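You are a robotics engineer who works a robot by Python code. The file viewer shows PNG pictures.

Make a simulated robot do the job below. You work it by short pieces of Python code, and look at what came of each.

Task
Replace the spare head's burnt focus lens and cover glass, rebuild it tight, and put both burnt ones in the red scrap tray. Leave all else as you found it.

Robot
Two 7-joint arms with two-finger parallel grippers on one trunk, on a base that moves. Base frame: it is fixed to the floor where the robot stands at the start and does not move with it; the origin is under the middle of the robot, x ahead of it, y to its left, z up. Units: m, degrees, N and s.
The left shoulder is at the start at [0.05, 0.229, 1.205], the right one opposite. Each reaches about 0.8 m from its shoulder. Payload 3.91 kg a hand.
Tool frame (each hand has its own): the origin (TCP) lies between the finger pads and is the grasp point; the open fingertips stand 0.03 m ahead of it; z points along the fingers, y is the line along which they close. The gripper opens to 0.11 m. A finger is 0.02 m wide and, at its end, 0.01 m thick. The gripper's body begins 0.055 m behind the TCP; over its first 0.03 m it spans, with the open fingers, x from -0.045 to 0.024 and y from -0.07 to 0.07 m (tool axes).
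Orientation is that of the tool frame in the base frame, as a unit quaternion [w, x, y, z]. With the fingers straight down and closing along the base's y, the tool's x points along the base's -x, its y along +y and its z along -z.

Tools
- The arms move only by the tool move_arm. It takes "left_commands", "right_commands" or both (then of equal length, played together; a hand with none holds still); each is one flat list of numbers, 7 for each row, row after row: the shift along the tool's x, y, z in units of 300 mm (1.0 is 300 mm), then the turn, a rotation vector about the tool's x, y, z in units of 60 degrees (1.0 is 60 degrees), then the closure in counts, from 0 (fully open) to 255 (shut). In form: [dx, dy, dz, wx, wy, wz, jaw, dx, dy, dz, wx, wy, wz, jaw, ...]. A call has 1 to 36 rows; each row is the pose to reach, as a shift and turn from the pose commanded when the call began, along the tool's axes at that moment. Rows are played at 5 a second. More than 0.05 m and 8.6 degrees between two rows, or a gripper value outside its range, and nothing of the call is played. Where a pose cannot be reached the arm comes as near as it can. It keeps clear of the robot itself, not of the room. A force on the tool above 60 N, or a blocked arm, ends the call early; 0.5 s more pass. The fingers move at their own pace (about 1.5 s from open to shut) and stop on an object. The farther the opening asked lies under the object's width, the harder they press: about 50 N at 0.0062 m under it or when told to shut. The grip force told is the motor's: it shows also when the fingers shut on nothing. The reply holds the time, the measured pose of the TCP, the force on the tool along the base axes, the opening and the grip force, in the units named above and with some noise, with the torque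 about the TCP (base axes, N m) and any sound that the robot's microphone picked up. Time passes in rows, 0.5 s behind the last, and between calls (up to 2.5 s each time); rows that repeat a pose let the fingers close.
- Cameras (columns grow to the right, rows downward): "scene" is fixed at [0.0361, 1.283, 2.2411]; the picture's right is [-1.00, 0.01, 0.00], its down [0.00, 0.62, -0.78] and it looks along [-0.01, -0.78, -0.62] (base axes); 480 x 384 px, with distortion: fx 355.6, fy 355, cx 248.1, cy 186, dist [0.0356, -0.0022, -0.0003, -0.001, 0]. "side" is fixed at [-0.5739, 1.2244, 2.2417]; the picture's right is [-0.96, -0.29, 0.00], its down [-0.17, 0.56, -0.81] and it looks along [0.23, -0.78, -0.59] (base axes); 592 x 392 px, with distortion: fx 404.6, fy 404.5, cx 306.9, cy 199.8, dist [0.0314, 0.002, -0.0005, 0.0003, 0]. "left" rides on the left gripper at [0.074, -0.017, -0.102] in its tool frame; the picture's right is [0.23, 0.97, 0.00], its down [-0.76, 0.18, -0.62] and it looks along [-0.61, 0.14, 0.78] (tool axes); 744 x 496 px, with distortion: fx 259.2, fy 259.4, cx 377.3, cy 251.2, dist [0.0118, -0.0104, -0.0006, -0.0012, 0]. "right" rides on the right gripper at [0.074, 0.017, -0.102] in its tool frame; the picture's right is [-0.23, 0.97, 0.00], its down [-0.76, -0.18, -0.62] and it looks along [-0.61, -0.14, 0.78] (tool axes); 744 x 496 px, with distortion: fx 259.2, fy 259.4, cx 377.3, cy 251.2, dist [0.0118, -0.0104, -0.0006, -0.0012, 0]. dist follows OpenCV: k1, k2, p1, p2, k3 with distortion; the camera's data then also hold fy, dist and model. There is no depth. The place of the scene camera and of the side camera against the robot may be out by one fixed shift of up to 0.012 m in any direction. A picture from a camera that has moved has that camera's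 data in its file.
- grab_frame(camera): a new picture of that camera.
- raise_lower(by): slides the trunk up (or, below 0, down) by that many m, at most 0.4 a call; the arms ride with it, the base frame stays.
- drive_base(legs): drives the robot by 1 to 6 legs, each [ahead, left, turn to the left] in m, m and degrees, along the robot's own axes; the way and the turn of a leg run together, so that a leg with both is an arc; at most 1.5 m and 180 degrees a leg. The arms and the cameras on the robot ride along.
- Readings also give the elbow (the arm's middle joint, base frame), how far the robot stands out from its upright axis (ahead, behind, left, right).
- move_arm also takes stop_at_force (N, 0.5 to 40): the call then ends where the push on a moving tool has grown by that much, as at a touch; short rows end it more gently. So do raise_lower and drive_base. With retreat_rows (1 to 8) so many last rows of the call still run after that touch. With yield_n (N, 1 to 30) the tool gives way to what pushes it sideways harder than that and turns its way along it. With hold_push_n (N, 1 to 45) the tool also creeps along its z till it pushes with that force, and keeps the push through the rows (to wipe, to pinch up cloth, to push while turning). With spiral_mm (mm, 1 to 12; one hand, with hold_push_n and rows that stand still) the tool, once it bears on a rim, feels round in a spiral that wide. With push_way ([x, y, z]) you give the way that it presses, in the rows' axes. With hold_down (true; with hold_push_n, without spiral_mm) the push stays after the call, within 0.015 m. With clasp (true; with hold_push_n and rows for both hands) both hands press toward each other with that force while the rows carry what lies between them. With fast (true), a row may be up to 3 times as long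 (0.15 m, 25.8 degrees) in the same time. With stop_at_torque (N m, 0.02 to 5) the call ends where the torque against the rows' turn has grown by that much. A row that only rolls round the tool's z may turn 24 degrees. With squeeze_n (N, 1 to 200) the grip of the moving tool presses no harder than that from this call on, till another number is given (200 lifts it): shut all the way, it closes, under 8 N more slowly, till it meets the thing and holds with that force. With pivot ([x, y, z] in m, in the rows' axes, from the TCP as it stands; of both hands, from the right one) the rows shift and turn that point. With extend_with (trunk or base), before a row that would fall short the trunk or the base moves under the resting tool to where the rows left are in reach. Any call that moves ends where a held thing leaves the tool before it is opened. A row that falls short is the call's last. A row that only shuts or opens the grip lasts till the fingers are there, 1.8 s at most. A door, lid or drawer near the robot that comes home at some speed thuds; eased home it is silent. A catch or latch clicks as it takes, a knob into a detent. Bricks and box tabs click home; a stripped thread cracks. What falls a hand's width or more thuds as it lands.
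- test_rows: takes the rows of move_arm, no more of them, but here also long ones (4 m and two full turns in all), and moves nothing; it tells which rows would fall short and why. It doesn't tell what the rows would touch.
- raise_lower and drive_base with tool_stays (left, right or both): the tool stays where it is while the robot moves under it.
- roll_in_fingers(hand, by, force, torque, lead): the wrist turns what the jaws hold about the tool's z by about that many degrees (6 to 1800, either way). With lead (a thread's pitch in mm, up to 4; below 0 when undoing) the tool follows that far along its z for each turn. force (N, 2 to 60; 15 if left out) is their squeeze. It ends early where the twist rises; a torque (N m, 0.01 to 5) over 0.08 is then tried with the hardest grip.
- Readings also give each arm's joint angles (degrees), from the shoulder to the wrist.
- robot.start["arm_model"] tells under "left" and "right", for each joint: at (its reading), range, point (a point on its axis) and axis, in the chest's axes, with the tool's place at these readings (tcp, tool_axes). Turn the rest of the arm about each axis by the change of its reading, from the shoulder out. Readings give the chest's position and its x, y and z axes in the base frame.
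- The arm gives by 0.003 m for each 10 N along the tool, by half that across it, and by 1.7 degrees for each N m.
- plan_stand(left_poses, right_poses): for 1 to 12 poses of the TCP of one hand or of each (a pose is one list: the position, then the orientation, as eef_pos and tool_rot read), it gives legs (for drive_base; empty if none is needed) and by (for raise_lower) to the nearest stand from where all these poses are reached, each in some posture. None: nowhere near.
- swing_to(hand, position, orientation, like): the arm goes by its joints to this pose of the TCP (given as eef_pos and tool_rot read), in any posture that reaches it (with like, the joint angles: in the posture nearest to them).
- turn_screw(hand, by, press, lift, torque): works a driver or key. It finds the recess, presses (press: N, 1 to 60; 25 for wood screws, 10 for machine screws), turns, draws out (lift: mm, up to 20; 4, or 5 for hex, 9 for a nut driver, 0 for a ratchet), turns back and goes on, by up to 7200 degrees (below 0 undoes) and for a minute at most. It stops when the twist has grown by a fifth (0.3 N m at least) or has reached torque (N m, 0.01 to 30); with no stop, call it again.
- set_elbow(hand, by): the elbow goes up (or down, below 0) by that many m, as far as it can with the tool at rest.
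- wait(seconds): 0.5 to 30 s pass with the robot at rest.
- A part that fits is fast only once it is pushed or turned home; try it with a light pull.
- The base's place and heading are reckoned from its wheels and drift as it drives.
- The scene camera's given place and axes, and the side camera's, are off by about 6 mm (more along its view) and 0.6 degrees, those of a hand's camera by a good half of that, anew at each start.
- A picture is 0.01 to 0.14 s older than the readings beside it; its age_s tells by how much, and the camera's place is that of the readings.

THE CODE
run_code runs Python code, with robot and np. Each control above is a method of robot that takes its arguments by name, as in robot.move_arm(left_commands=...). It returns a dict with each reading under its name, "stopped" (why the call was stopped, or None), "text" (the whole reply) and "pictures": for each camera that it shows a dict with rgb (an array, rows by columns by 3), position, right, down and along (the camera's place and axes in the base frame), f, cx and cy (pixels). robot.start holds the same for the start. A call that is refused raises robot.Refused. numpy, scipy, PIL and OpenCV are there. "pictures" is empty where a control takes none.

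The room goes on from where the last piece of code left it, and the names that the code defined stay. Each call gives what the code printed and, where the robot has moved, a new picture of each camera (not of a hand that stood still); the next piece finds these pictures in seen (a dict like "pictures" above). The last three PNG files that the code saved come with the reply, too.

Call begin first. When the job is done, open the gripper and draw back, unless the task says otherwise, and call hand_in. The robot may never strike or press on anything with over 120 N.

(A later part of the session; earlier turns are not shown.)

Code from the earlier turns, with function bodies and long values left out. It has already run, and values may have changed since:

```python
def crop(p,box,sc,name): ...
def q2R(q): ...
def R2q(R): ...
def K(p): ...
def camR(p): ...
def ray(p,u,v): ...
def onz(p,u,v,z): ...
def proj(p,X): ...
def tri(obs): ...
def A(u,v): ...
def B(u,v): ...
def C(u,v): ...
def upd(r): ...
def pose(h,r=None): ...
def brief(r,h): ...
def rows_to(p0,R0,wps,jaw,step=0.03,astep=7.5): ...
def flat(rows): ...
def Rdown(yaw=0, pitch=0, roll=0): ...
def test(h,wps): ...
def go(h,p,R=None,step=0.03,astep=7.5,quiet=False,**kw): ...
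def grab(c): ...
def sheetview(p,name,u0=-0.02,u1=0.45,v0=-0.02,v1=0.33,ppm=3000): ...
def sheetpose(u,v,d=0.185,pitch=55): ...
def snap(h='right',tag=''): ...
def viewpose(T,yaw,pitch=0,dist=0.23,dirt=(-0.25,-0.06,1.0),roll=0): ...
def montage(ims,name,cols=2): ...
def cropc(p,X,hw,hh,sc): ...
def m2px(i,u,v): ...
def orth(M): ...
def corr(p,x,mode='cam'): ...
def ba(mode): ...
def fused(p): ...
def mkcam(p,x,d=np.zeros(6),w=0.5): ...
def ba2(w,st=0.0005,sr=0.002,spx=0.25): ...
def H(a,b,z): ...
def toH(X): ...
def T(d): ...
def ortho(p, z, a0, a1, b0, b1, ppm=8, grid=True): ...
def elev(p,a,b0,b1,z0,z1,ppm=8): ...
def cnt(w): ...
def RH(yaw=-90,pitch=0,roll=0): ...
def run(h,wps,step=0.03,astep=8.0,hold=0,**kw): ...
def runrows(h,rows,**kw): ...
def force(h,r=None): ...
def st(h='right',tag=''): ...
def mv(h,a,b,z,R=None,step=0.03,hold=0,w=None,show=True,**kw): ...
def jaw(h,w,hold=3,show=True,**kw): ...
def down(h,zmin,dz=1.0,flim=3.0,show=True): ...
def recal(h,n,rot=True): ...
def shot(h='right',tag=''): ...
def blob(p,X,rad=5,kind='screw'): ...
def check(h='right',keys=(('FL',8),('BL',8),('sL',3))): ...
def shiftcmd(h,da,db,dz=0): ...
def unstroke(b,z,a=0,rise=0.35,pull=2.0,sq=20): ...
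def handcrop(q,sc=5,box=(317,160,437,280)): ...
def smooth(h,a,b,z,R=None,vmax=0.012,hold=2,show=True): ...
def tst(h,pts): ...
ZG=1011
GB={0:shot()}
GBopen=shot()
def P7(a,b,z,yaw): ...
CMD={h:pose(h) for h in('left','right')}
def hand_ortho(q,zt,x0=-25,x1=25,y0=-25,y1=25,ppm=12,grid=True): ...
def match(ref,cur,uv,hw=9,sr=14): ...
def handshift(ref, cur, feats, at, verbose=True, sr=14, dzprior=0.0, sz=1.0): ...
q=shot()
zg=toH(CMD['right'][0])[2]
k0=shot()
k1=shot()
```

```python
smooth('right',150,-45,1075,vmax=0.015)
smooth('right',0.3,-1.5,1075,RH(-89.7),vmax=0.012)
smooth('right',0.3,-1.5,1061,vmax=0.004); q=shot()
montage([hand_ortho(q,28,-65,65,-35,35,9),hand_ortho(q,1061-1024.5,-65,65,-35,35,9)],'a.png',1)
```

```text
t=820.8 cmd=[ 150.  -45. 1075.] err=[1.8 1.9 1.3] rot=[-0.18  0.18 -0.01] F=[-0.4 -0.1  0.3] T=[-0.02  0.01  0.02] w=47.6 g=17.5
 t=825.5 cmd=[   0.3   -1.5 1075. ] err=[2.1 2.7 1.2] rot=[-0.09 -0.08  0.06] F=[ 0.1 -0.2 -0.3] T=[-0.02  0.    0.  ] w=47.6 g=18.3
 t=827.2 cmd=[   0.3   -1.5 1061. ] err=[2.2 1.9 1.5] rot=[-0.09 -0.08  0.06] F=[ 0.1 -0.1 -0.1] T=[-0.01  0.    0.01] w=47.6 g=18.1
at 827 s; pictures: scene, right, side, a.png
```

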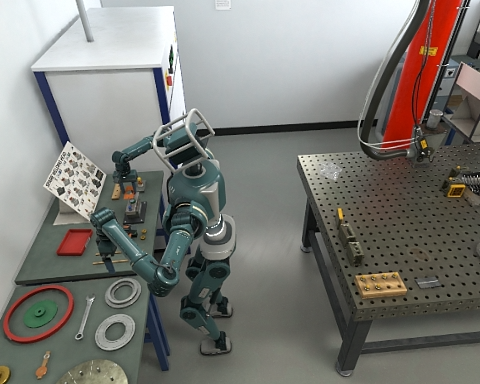

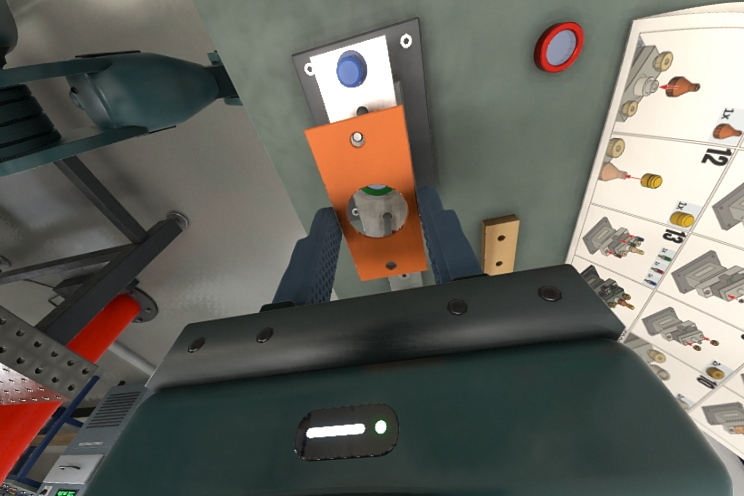

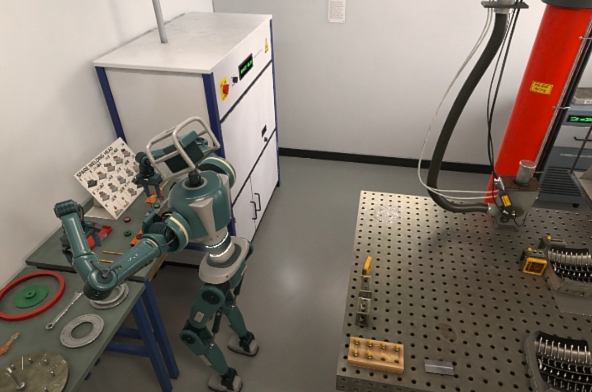

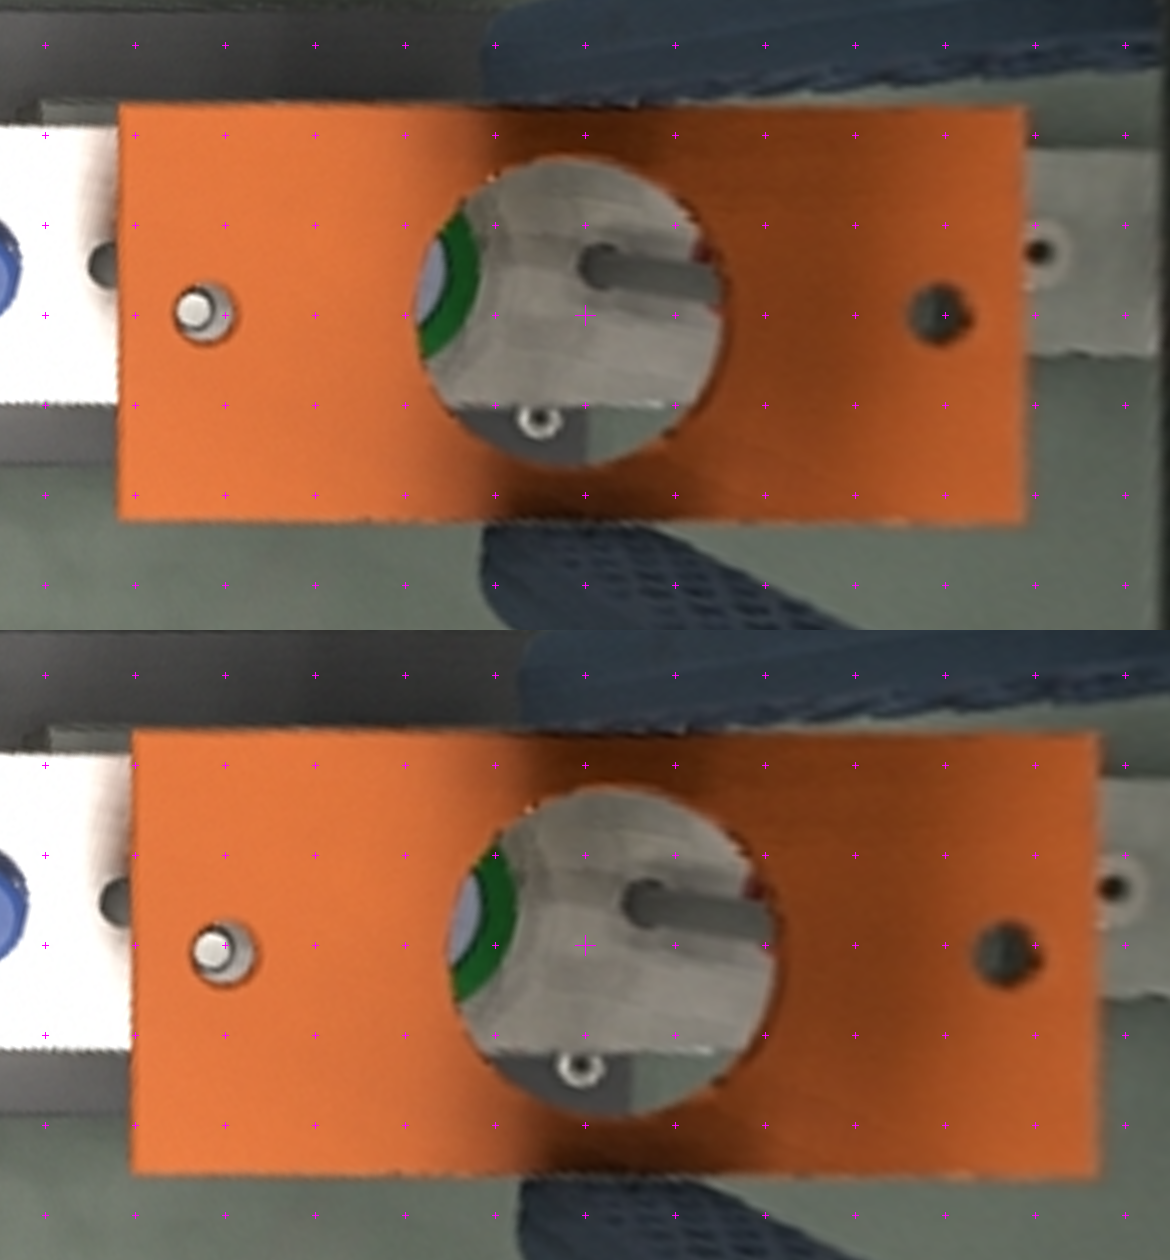

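```python
ims=[]
for z in (1058,1056,1054,1052,1049):
    mv('right',-0.3,-2.0,z,hold=3); q=shot(); ims.append(hand_ortho(q,28,-60,60,-26,26,7))
    if force('right')[2]>1.2: break
montage(ims,'a.png',2)
```

```text
t=828.1 cmd=[  -0.3   -2.  1058. ] err=[3.  3.5 2.2] rot=[-0.09 -0.08  0.06] F=[-0.   0.1 -0.4] T=[-0.04  0.04 -0.02] w=47.6 g=17.7
 t=829.0 cmd=[  -0.3   -2.  1056. ] err=[2.5 4.3 0.7] rot=[-0.09 -0.08  0.06] F=[-0.3  0.2 -0.3] T=[-0.   -0.01  0.01] w=47.6 g=17.7
 t=829.9 cmd=[  -0.3   -2.  1054. ] err=[1.5 2.8 1. ] rot=[-0.09 -0.08  0.06] F=[-0.1  0.1 -0.1] T=[ 0.    0.   -0.01] w=47.6 g=18.3
 t=830.8 cmd=[  -0.3   -2.  1052. ] err=[1.8 3.1 3.7] rot=[-0.09 -0.08  0.06] F=[-0.3  0.2  0.2] T=[ 0.01 -0.03  0.01] w=47.6 g=17.6
 t=831.7 cmd=[  -0.3   -2.  1049. ] err=[3.6 2.2 2.1] rot=[-0.09 -0.08  0.06] F=[ 0.1  0.1 -0.1] T=[ 0.    0.01 -0.03] w=47.6 g=17.6
at 832 s; pictures: scene, right, side, a.png
```

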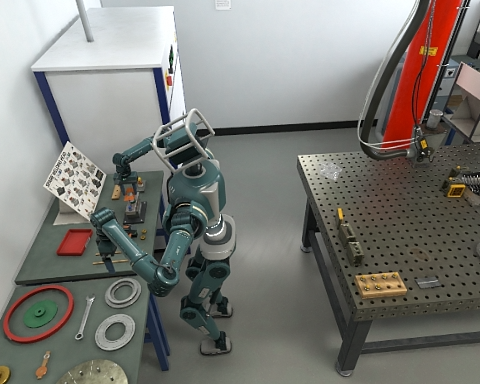

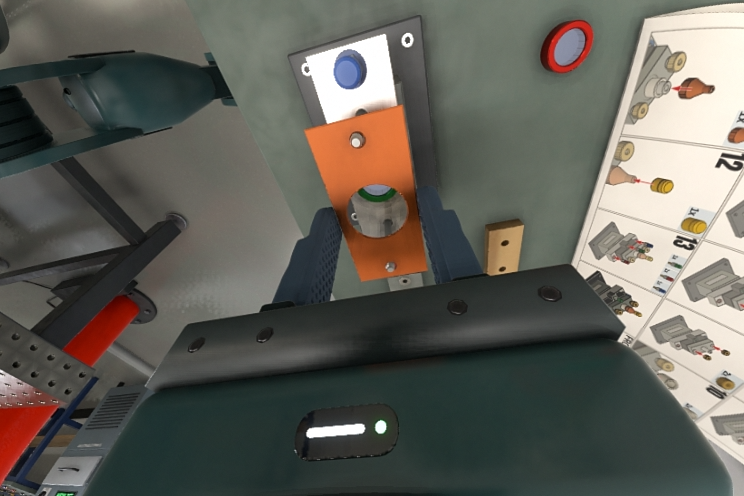

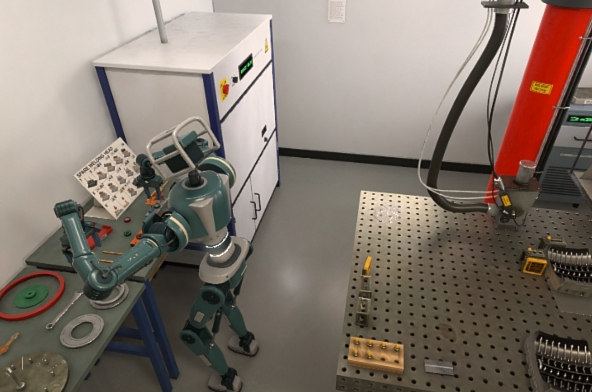

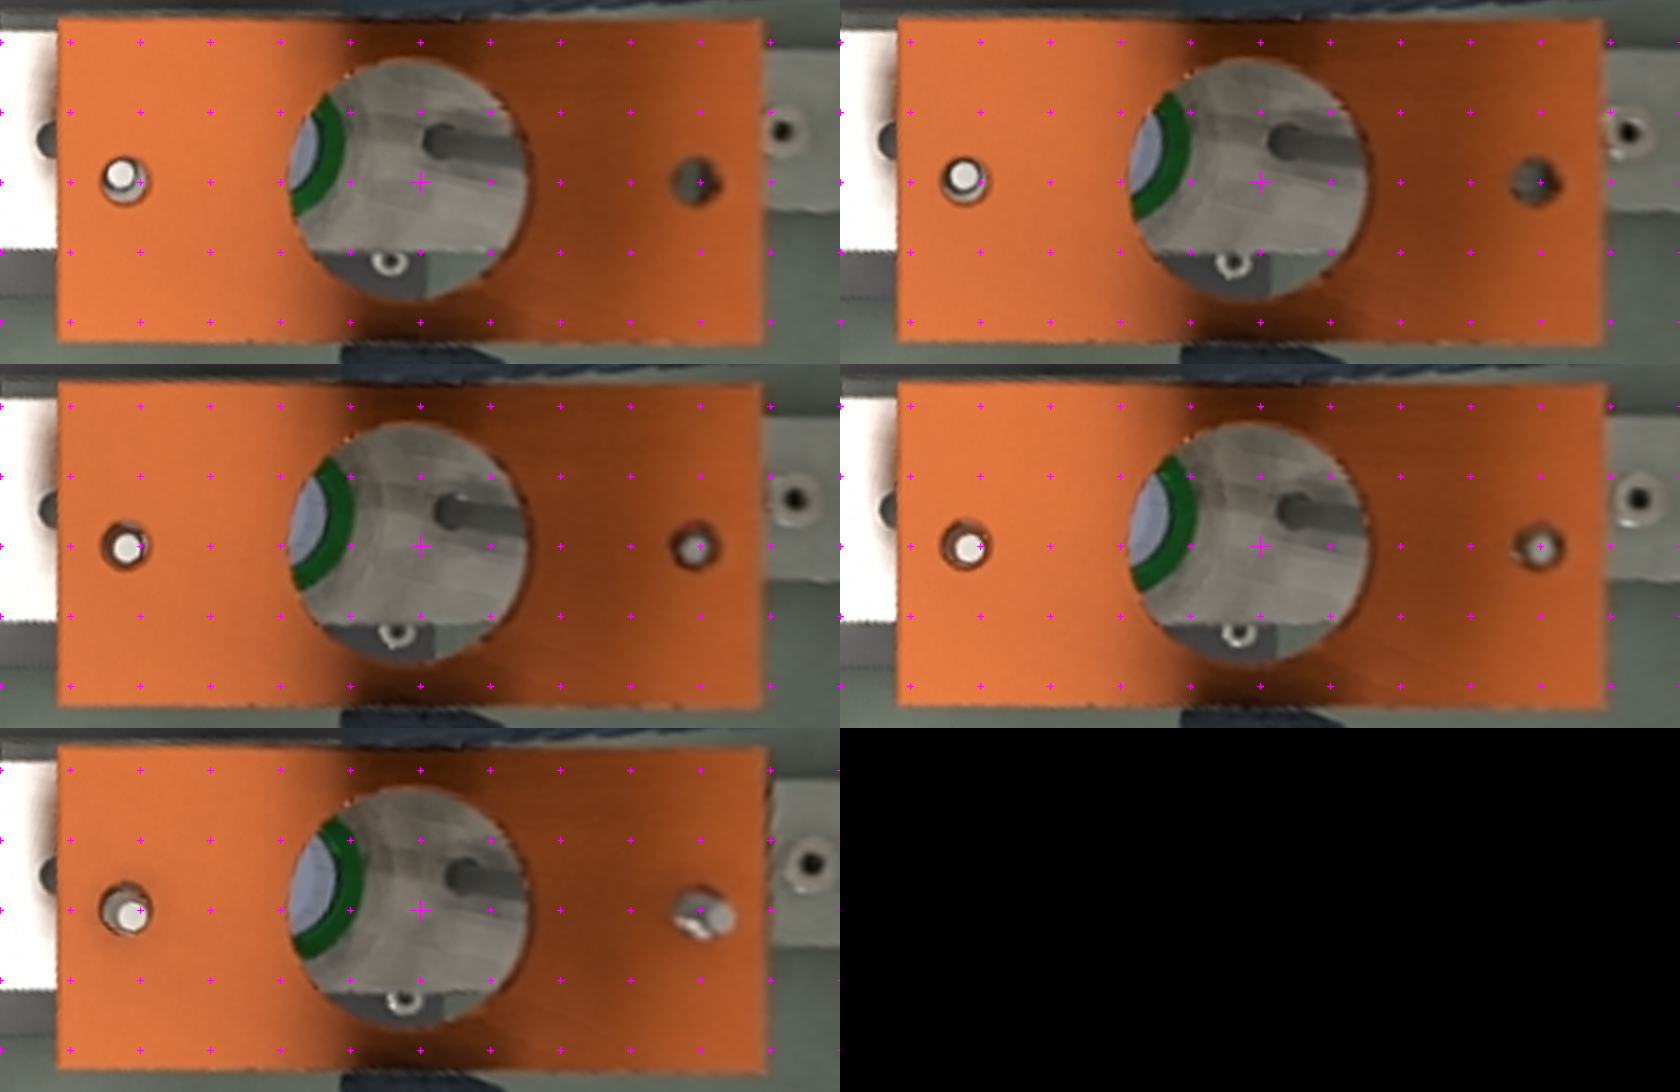

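```python
ims=[]
for z in (1043,1036,1029,1022,1015,1010,1007,1005,1003,1001,999,998,997):
    mv('right',-0.1,-1.8,z,hold=3,step=0.003)
    if z in(1010,1003) : ims.append(hand_ortho(shot(),28,-60,60,-26,26,7))
    if force('right')[2]>1.5: break
ims.append(hand_ortho(shot(),28,-60,60,-26,26,7))
montage(ims,'a.png',2)
```

```text
t=833.0 cmd=[  -0.1   -1.8 1043. ] err=[1.9 3.4 0.2] rot=[-0.09 -0.08  0.06] F=[-0.1  0.4  0.1] T=[0.01 0.02 0.02] w=47.6 g=17.8
 t=834.3 cmd=[  -0.1   -1.8 1036. ] err=[3.1 2.6 1.2] rot=[-0.09 -0.08  0.06] F=[-0.4 -0.8 -0. ] T=[ 0.01  0.01 -0.02] w=47.6 g=18.3
 t=835.6 cmd=[  -0.1   -1.8 1029. ] err=[2.1 2.7 0.9] rot=[-0.09 -0.08  0.06] F=[ 0.2 -0.1 -0.3] T=[-0.01  0.01 -0.01] w=47.6 g=18.0
 t=836.9 cmd=[  -0.1   -1.8 1022. ] err=[2.4 2.6 0.7] rot=[-0.09 -0.08  0.06] F=[ 0.2  0.2 -0.3] T=[ 0.    0.   -0.01] w=47.6 g=17.9
 t=838.2 cmd=[  -0.1   -1.8 1015. ] err=[1.6 2.9 0.9] rot=[-0.09 -0.08  0.06] F=[-0.1 -0.1 -0.2] T=[ 0.01 -0.   -0.03] w=47.6 g=18.0
 t=839.3 cmd=[  -0.1   -1.8 1010. ] err=[2.1 3.3 1.3] rot=[-0.09 -0.08  0.06] F=[ 0.1 -0.   0.1] T=[ 0.03 -0.01 -0.02] w=47.6 g=18.4
 t=840.4 cmd=[  -0.1   -1.8 1007. ] err=[2.9 3.7 1.7] rot=[-0.09 -0.08  0.06] F=[ 0.1  0.2 -0. ] T=[0.01 0.02 0.02] w=47.6 g=17.5
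 t=841.3 cmd=[  -0.1   -1.8 1005. ] err=[2.1 2.8 0.7] rot=[-0.09 -0.08  0.06] F=[-0.   0.3  0.1] T=[ 0.04 -0.   -0.03] w=47.6 g=17.9
 t=842.2 cmd=[  -0.1   -1.8 1003. ] err=[2.6 2.  1.8] rot=[-0.09 -0.08  0.06] F=[-0.2  0.3 -0.2] T=[ 0.    0.01 -0.01] w=47.6 g=17.6
 t=843.1 cmd=[  -0.1   -1.8 1001. ] err=[2.2 3.6 1.9] rot=[-0.09 -0.08  0.06] F=[0.1 0.1 0.1] T=[-0.01  0.02 -0.03] w=47.6 g=18.3
 t=844.0 cmd=[ -0.1  -1.8 999. ] err=[2.5 3.4 1.1] rot=[-0.09 -0.08  0.06] F=[-0.  -0.1 -0.2] T=[-0.02  0.04 -0.01] w=47.6 g=18.0
 t=844.9 cmd=[ -0.1  -1.8 998. ] err=[1.2 3.7 2.8] rot=[-0.09 -0.08  0.06] F=[ 0.1 -0.2 -0.5] T=[-0.02  0.02  0.01] w=47.6 g=18.2
 t=845.8 cmd=[ -0.1  -1.8 997. ] err=[0.7 2.7 2.2] rot=[-0.09 -0.08  0.06] F=[-0.1 -0.1  0.5] T=[ 0.02 -0.   -0.01] w=47.6 g=17.5
at 846 s; pictures: scene, right, side, a.png
```

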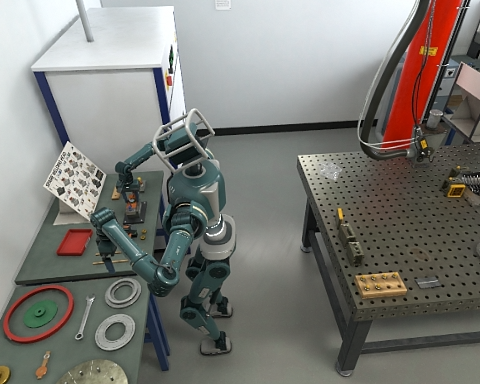

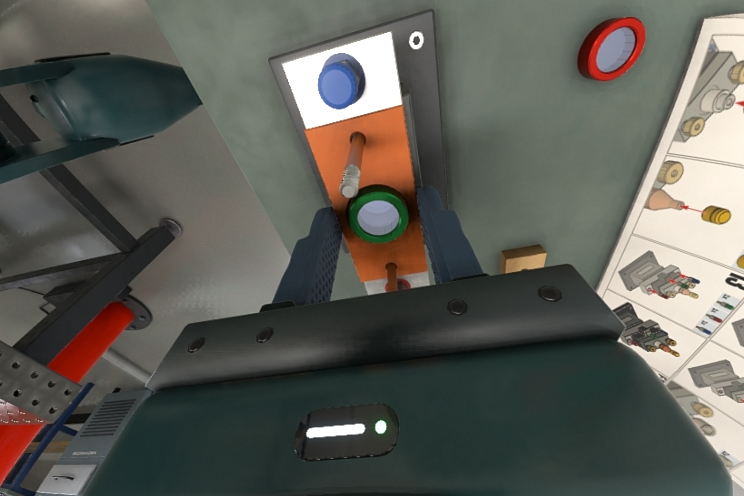

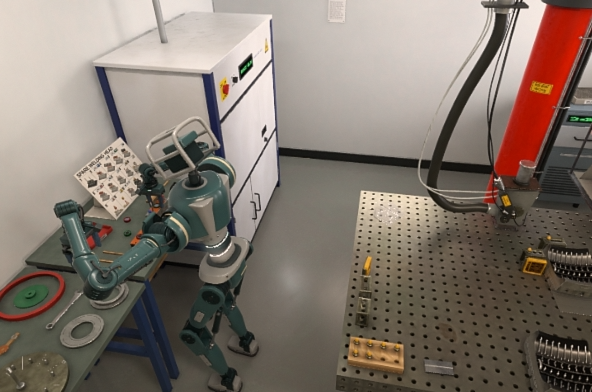

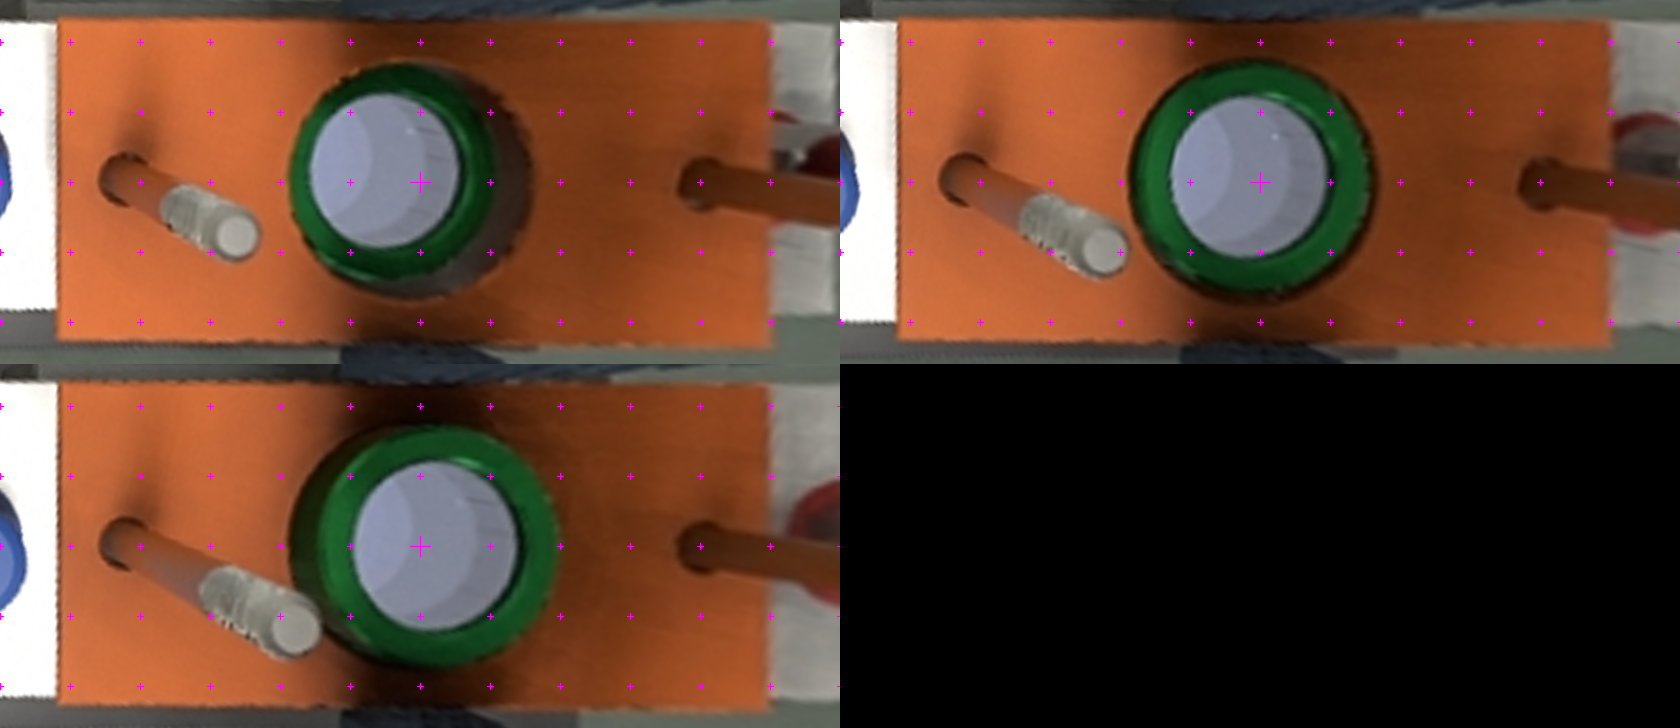

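```python
mv('right',-0.1,-1.8,996.5,hold=2)
jaw('right',52);jaw('right',60)
mv('right',0,-1.8,1020,step=0.006,hold=2); q=shot(); ortho(q,970,-35,35,-60,80,9).save('a.png')
mv('right',0,0,1090,step=0.015)
mv('right',15,200,1090)
mv('right',15,200,960,step=0.02)
mv('right',15,200,935,step=0.006,hold=2); q=shot()
montage([hand_ortho(GBopen,921-905,-45,45,-35,35,9),hand_ortho(q,935-903.5,-45,45,-35,35,9)],'b.png',2)
```

```text
t=846.5 cmd=[ -0.1  -1.8 996.5] err=[0.7 2.7 2.7] rot=[-0.09 -0.08  0.06] F=[-0.1  0.3 -0.1] T=[ 0.01 -0.    0.01] w=47.6 g=18.4
jaw t=848.2 cmd=[ -0.1  -1.8 996.5] err=[1.8 2.7 1.4] rot=[0.09 0.08 0.06] F=[-0.   0.1  0. ] T=[ 0.03 -0.    0.02] w=53.3 g=0.0
jaw t=849.4 cmd=[ -0.1  -1.8 996.5] err=[1.8 2.8 1.4] rot=[ 0.08 -0.09  0.06] F=[-0.   0.2 -0.1] T=[0. 0. 0.] w=60.3 g=0.1
 t=850.7 cmd=[  -0.    -1.8 1020. ] err=[1.  1.8 1.3] rot=[ 0.08 -0.09  0.06] F=[ 0.8 -0.4  0.1] T=[-0.   -0.03  0.02] w=60.3 g=0.1
 t=852.1 cmd=[   0.    0. 1090.] err=[1.  4.5 1.2] rot=[0.09 0.08 0.06] F=[0.1 0.3 0.1] T=[ 0.01 -0.    0.01] w=60.3 g=0.1
 t=853.9 cmd=[  15.  200. 1090.] err=[0.7 2.4 0. ] rot=[-0.16  0.01  0.06] F=[-0.5  0.6  0.2] T=[ 0.01 -0.01 -0.02] w=60.3 g=0.0
 t=855.8 cmd=[ 15. 200. 960.] err=[2.9 2.5 1.8] rot=[-0.    0.    0.06] F=[ 0.5 -0.5  0.6] T=[-0.03  0.02  0.02] w=60.3 g=0.2
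 t=857.3 cmd=[ 15. 200. 935.] err=[1.4 3.1 1.4] rot=[ 0.08 -0.09  0.06] F=[ 0.2 -0.  -0.3] T=[-0.03 -0.01  0.03] w=60.3 g=0.0
at 857 s; pictures: scene, right, side, a.png, b.png
```

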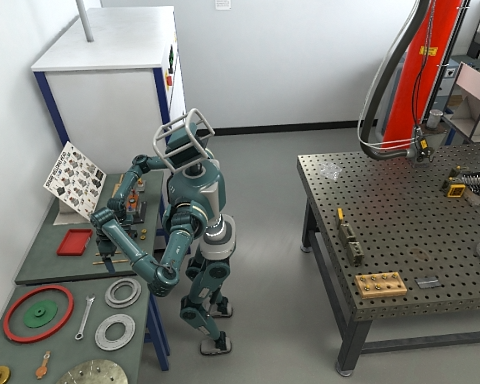

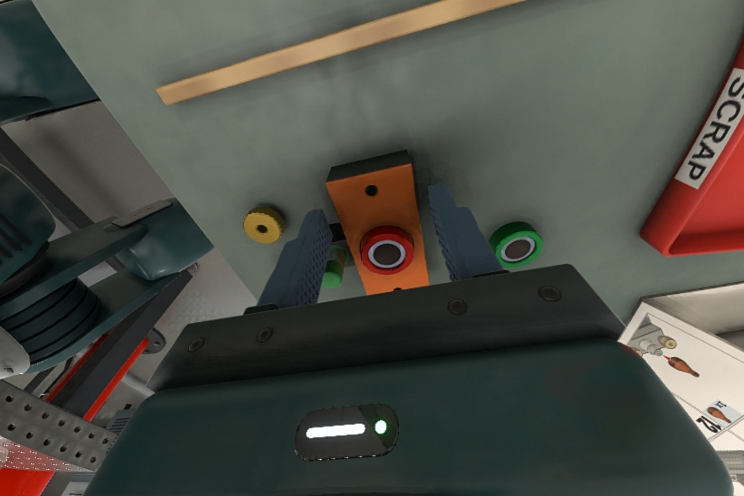

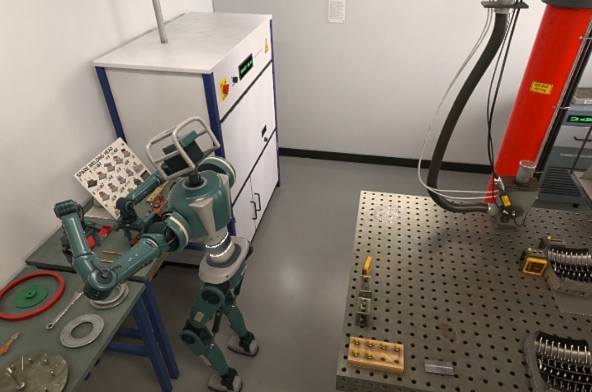

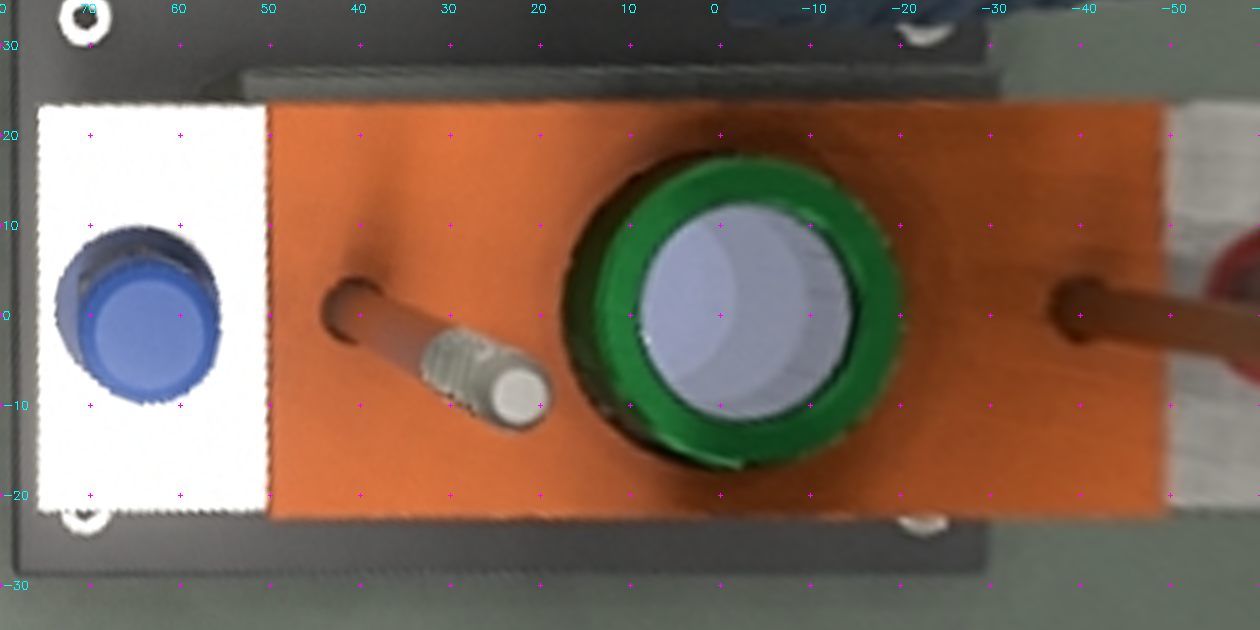

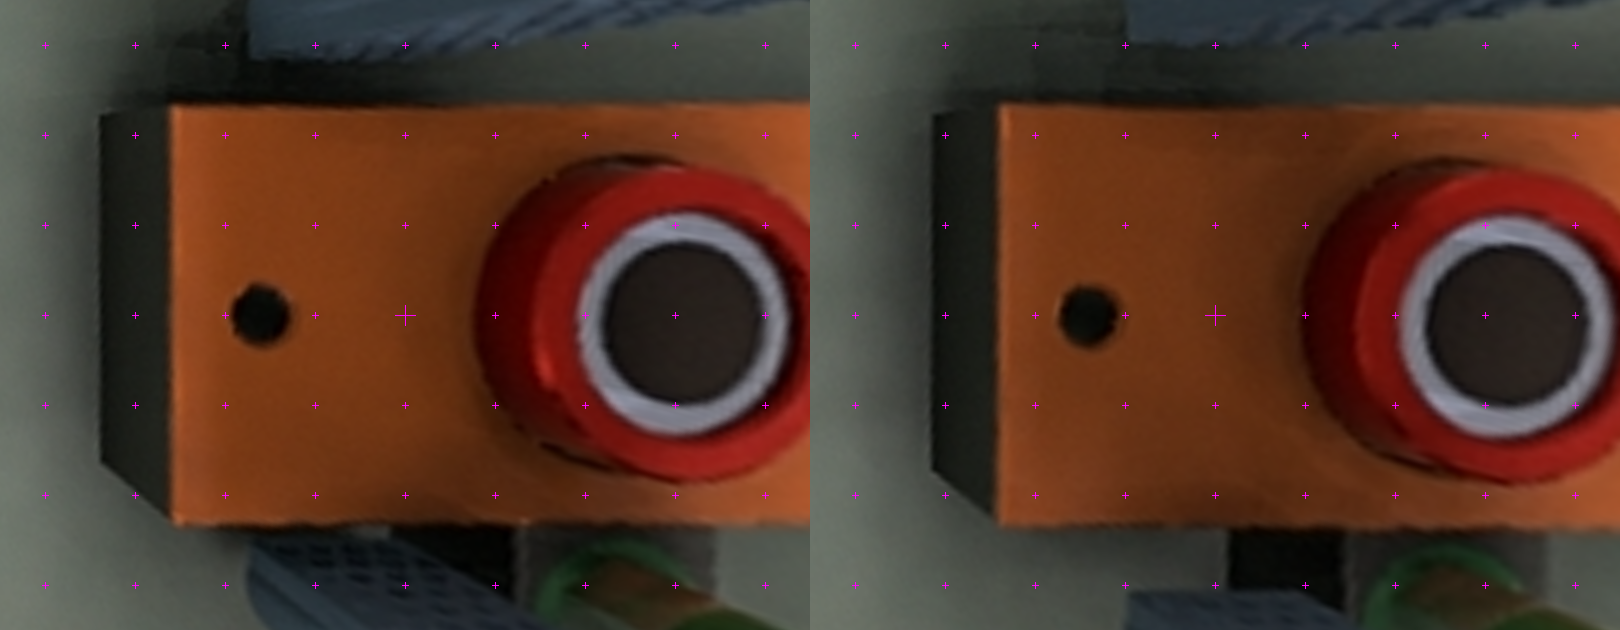

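```python
mv('right',15,198,926,step=0.004,hold=2)
mv('right',15,198,919.5,step=0.004,hold=2)
FB=[(15,216,905,8),(38.3,226,905,9),(-8.3,226,905,8),(15,174.5,909,22),(38.3,226,880,6),(-65,200,892,16),(-66,278,888,12)]
q=shot();o_,x_=handshift(GBopen,q,FB,[(15,216,900),(15,133,900)])
montage([hand_ortho(GBopen,16,-45,45,-35,35,9),hand_ortho(q,16,-45,45,-35,35,9)],'b.png',2)
```

```text
t=858.4 cmd=[ 15. 198. 926.] err=[1.8 2.4 0.5] rot=[-0.    0.    0.06] F=[-0.2  0.2 -0.3] T=[-0.04 -0.03  0.03] w=60.3 g=0.0
 t=859.3 cmd=[ 15.  198.  919.5] err=[2.1 2.6 1. ] rot=[0.09 0.08 0.06] F=[0.5 0.3 0. ] T=[-0.04  0.01  0.  ] w=60.3 g=0.0
  n 7 res 0.06 rot [0.05 0.   0.4 ] shift [[-0.35, -0.79, -0.02], [0.22, -0.79, -0.08]]
at 859 s; pictures: scene, right, side, b.png
```

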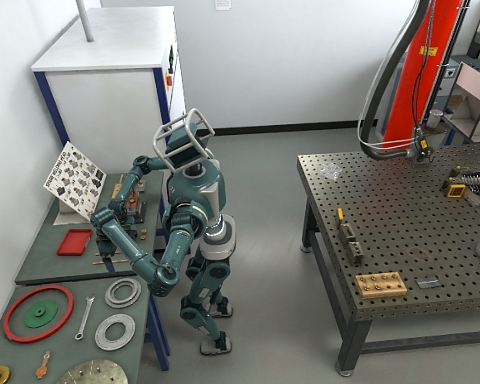

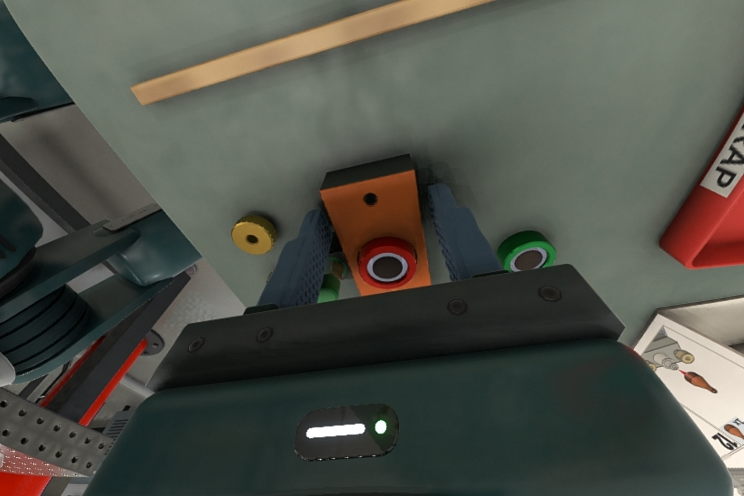

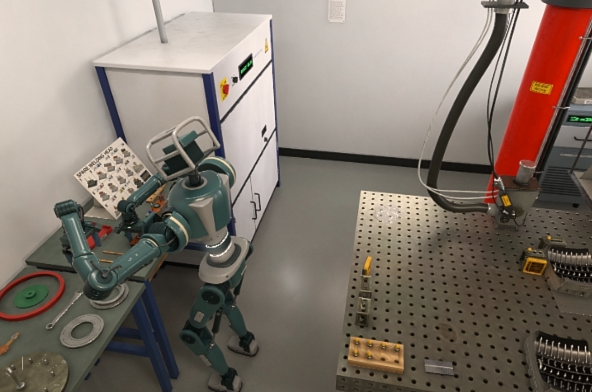

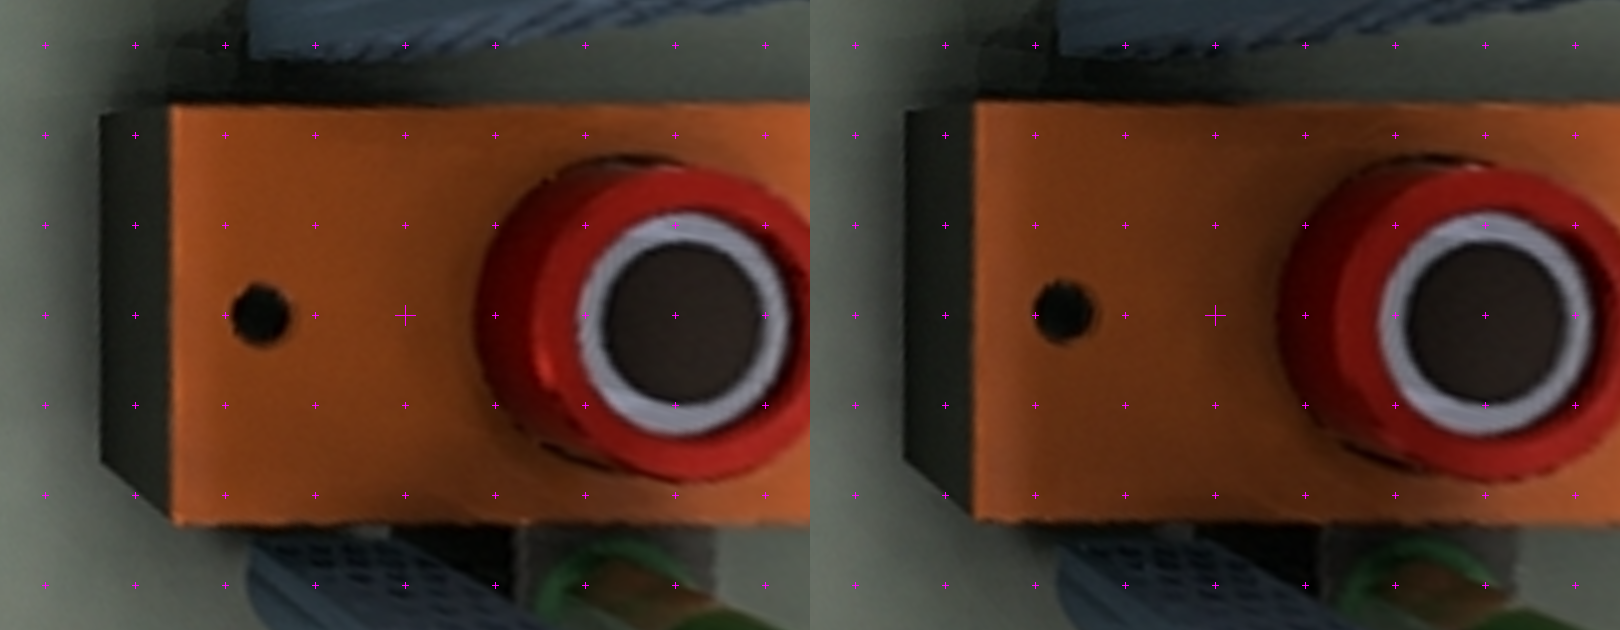

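```python
mv('right',15,199,919.5,RH(-90.05),hold=2)
jaw('right',0,hold=4,squeeze_n=50)
smooth('right',15,199,940,vmax=0.005)
smooth('right',15,199,1100,vmax=0.015)
smooth('right',0,27,1100,vmax=0.015)
smooth('right',0,27,1075-1.5,vmax=0.006)
FH=[(0,65.5,990,16),(41.5,70.9,895.2,10),(-41.3,70.8,895.2,7),(23.5,77,968.5,8),(53,82.5,892,9),(-53,82.5,892,9)]
def inhandG(dz): return [(0,41.4,996+dz,8),(23.3,51,996+dz,5),(-23.3,51,996+dz,5),(0,0,1001+dz,20)]
def align(ref,cur,inh,zb):
    a,x=handshift(ref,cur,FH,[(0,41.4,zb),(0,-41.4,zb)])
    b,y=handshift(ref,cur,inh,[(0,41.4,zb),(0,-41.4,zb)],sz=0.4)
    print('part off (a,b,z) at left, right hole:',(a-b).round(2).tolist()); return a-b
q=shot();align(GB[64],q,inhandG(64),1026)
montage([handcrop(k,4,(280,40,480,300)) for k in (GB[64],q)],'a.png',2)
```

```text
t=860.0 cmd=[ 15.  199.  919.5] err=[1.7 4.4 1.6] rot=[ 0.   -0.   -0.24] F=[0.1 0.  0.2] T=[-0.02  0.    0.02] w=60.3 g=0.1
jaw t=861.6 cmd=[ 15.  199.  919.5] err=[1.7 4.4 1.5] rot=[ 0.   -0.   -0.24] F=[ 0.  -0.  -0.2] T=[-0.16  0.04  0.03] w=47.9 g=50.0
 t=863.5 cmd=[ 15. 199. 940.] err=[2.  3.8 1.9] rot=[ 0.08 -0.09 -0.24] F=[ 0.   0.7 -4. ] T=[ 0.1  -0.01  0.01] w=47.9 g=50.0
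 t=867.4 cmd=[  15.  199. 1100.] err=[2.9 4.2 2.2] rot=[ 0.32 -0.02 -0.17] F=[-0.3  0.2 -3.8] T=[ 0.1  -0.03  0.01] w=47.9 g=49.7
 t=871.7 cmd=[  -0.   27. 1100.] err=[2.7 1.4 1.7] rot=[-0.01 -0.16 -0.17] F=[-0.2 -0.2 -3.8] T=[ 0.13 -0.03 -0.02] w=47.9 g=49.7
 t=873.6 cmd=[  -0.    27.  1073.5] err=[1.2 2.1 0.9] rot=[-0.01 -0.16 -0.17] F=[-0.5  0.1 -4.1] T=[ 0.12 -0.05  0.02] w=47.9 g=50.1
  n 6 res 0.19 rot [-0.02 -0.04 -0.1 ] shift [[1.2, 1.42, -0.76], [1.06, 1.42, -0.74]]
  n 4 res 0.04 rot [-0.   -0.   -0.14] shift [[0.08, 0.88, 0.2], [-0.11, 0.88, 0.2]]
part off (a,b,z) at left, right hole: [[1.12, 0.54, -0.96], [1.17, 0.54, -0.93]]
at 874 s; pictures: scene, right, side, a.png
```

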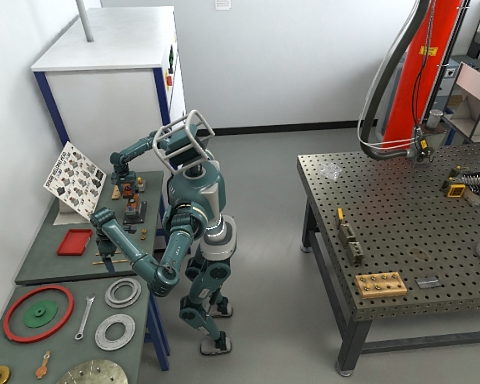

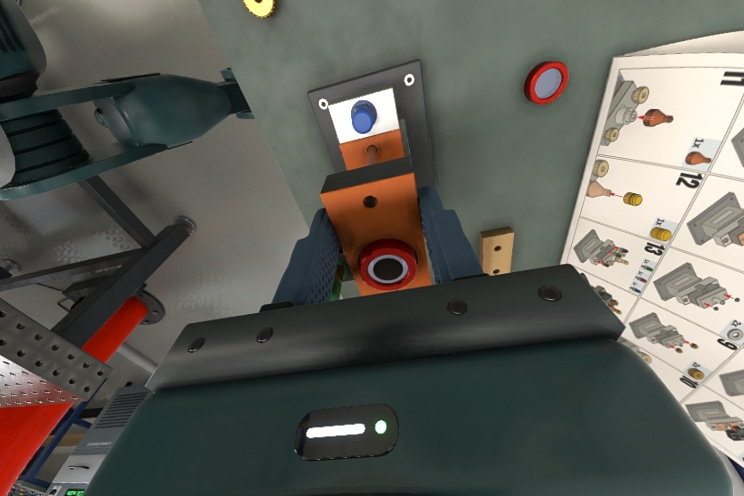

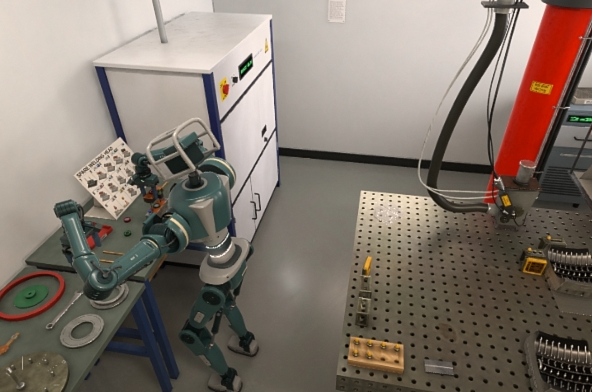

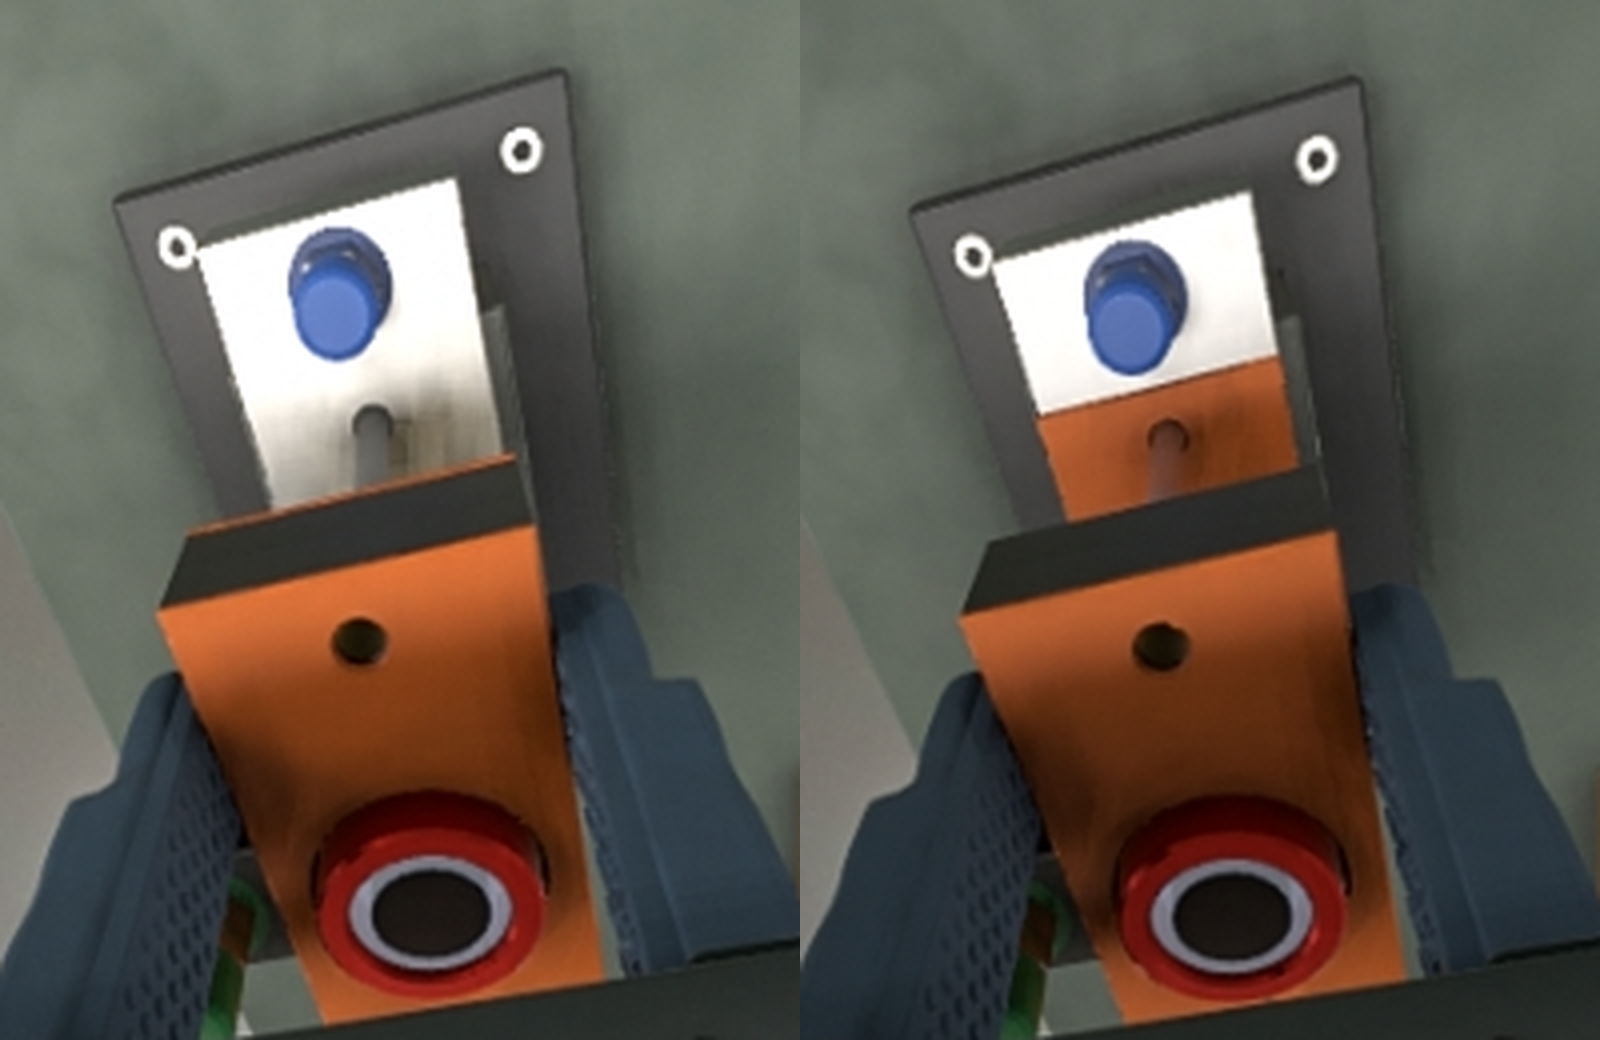

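```python
ca,cb=-0.6,26.5
mv('right',ca,cb,ZG+58-0.7,step=0.003,hold=2)
e=align(GB[58],shot(),inhandG(58),1026).mean(0)
ca-=(e[0]-0.4)*0.8;cb-=e[1]*0.8
for dz in (56,55,54,53,52,50,48):
    mv('right',ca,cb,ZG+dz-0.7,hold=3)
    if dz in(55,52,48): align(GB[dz],shot(),inhandG(dz),1026)
    if force('right')[2]>-1.5: break
```

```text
t=874.5 cmd=[  -0.6   26.5 1068.3] err=[2.4 2.5 1. ] rot=[ 0.   -0.   -0.17] F=[ 0.2 -0.2 -3.8] T=[ 0.13 -0.02 -0.02] w=47.9 g=49.0
  n 6 res 0.18 rot [ 0.01  0.02 -0.09] shift [[0.04, 0.6, 0.01], [-0.08, 0.6, -0.0]]
  n 4 res 0.03 rot [-0.05 -0.03 -0.1 ] shift [[0.05, 0.76, 0.04], [-0.09, 0.76, 0.12]]
part off (a,b,z) at left, right hole: [[-0.0, -0.16, -0.04], [0.01, -0.16, -0.12]]
 t=875.4 cmd=[  -0.3   26.6 1066.3] err=[2.4 1.9 1.7] rot=[-0.01 -0.16 -0.17] F=[ 0.3 -0.1 -4. ] T=[ 0.11  0.01 -0.04] w=47.9 g=49.9
 t=876.3 cmd=[  -0.3   26.6 1065.3] err=[2.5 2.6 1.3] rot=[-0.01 -0.16 -0.17] F=[ 0.  -0.1 -3.7] T=[ 0.13 -0.04  0.01] w=47.9 g=50.0
  n 6 res 0.16 rot [-0.04 -0.   -0.09] shift [[0.99, 0.44, 0.18], [0.86, 0.44, 0.24]]
  n 4 res 0.07 rot [ 0.01  0.   -0.14] shift [[0.1, 0.91, 0.24], [-0.11, 0.91, 0.23]]
part off (a,b,z) at left, right hole: [[0.89, -0.47, -0.06], [0.98, -0.47, 0.0]]
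 t=877.2 cmd=[  -0.3   26.6 1064.3] err=[2.3 1.9 2.4] rot=[ 0.   -0.   -0.17] F=[-0.7 -0.3 -1.7] T=[0.1  0.04 0.04] w=47.9 g=49.5
 t=878.1 cmd=[  -0.3   26.6 1063.3] err=[1.7 1.8 1. ] rot=[-0.01 -0.16 -0.17] F=[-0.2 -0.  -3.8] T=[ 0.12 -0.01  0.01] w=47.9 g=49.9
 t=879.1 cmd=[  -0.3   26.6 1062.3] err=[2.  1.8 1.6] rot=[-0.01 -0.16 -0.17] F=[-0.  -0.3 -4.1] T=[ 0.09 -0.03  0.03] w=47.9 g=50.1
  n 6 res 0.21 rot [-0.03  0.05 -0.12] shift [[0.03, 0.94, 0.96], [-0.14, 0.94, 1.0]]
  n 4 res 0.05 rot [-0.04 -0.03 -0.09] shift [[0.04, 0.84, 0.13], [-0.09, 0.84, 0.18]]
part off (a,b,z) at left, right hole: [[-0.01, 0.1, 0.82], [-0.05, 0.1, 0.82]]
 t=880.0 cmd=[  -0.3   26.6 1060.3] err=[1.8 2.2 0.8] rot=[-0.09 -0.08 -0.17] F=[-0.4 -0.1 -3.5] T=[ 0.09 -0.06 -0.01] w=47.9 g=49.3
 t=880.9 cmd=[  -0.3   26.6 1058.3] err=[2.6 1.7 1.6] rot=[-0.01 -0.16 -0.17] F=[-0.1  0.  -3.9] T=[ 0.08 -0.01  0.06] w=47.9 g=49.6
  n 6 res 0.18 rot [-0.03  0.02 -0.12] shift [[0.55, 0.86, 0.85], [0.38, 0.86, 0.9]]
  n 4 res 0.06 rot [-0.03 -0.01 -0.09] shift [[0.06, 0.86, 0.17], [-0.08, 0.86, 0.21]]
part off (a,b,z) at left, right hole: [[0.5, -0.0, 0.68], [0.46, -0.0, 0.68]]
at 881 s; pictures: scene, right, side
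```

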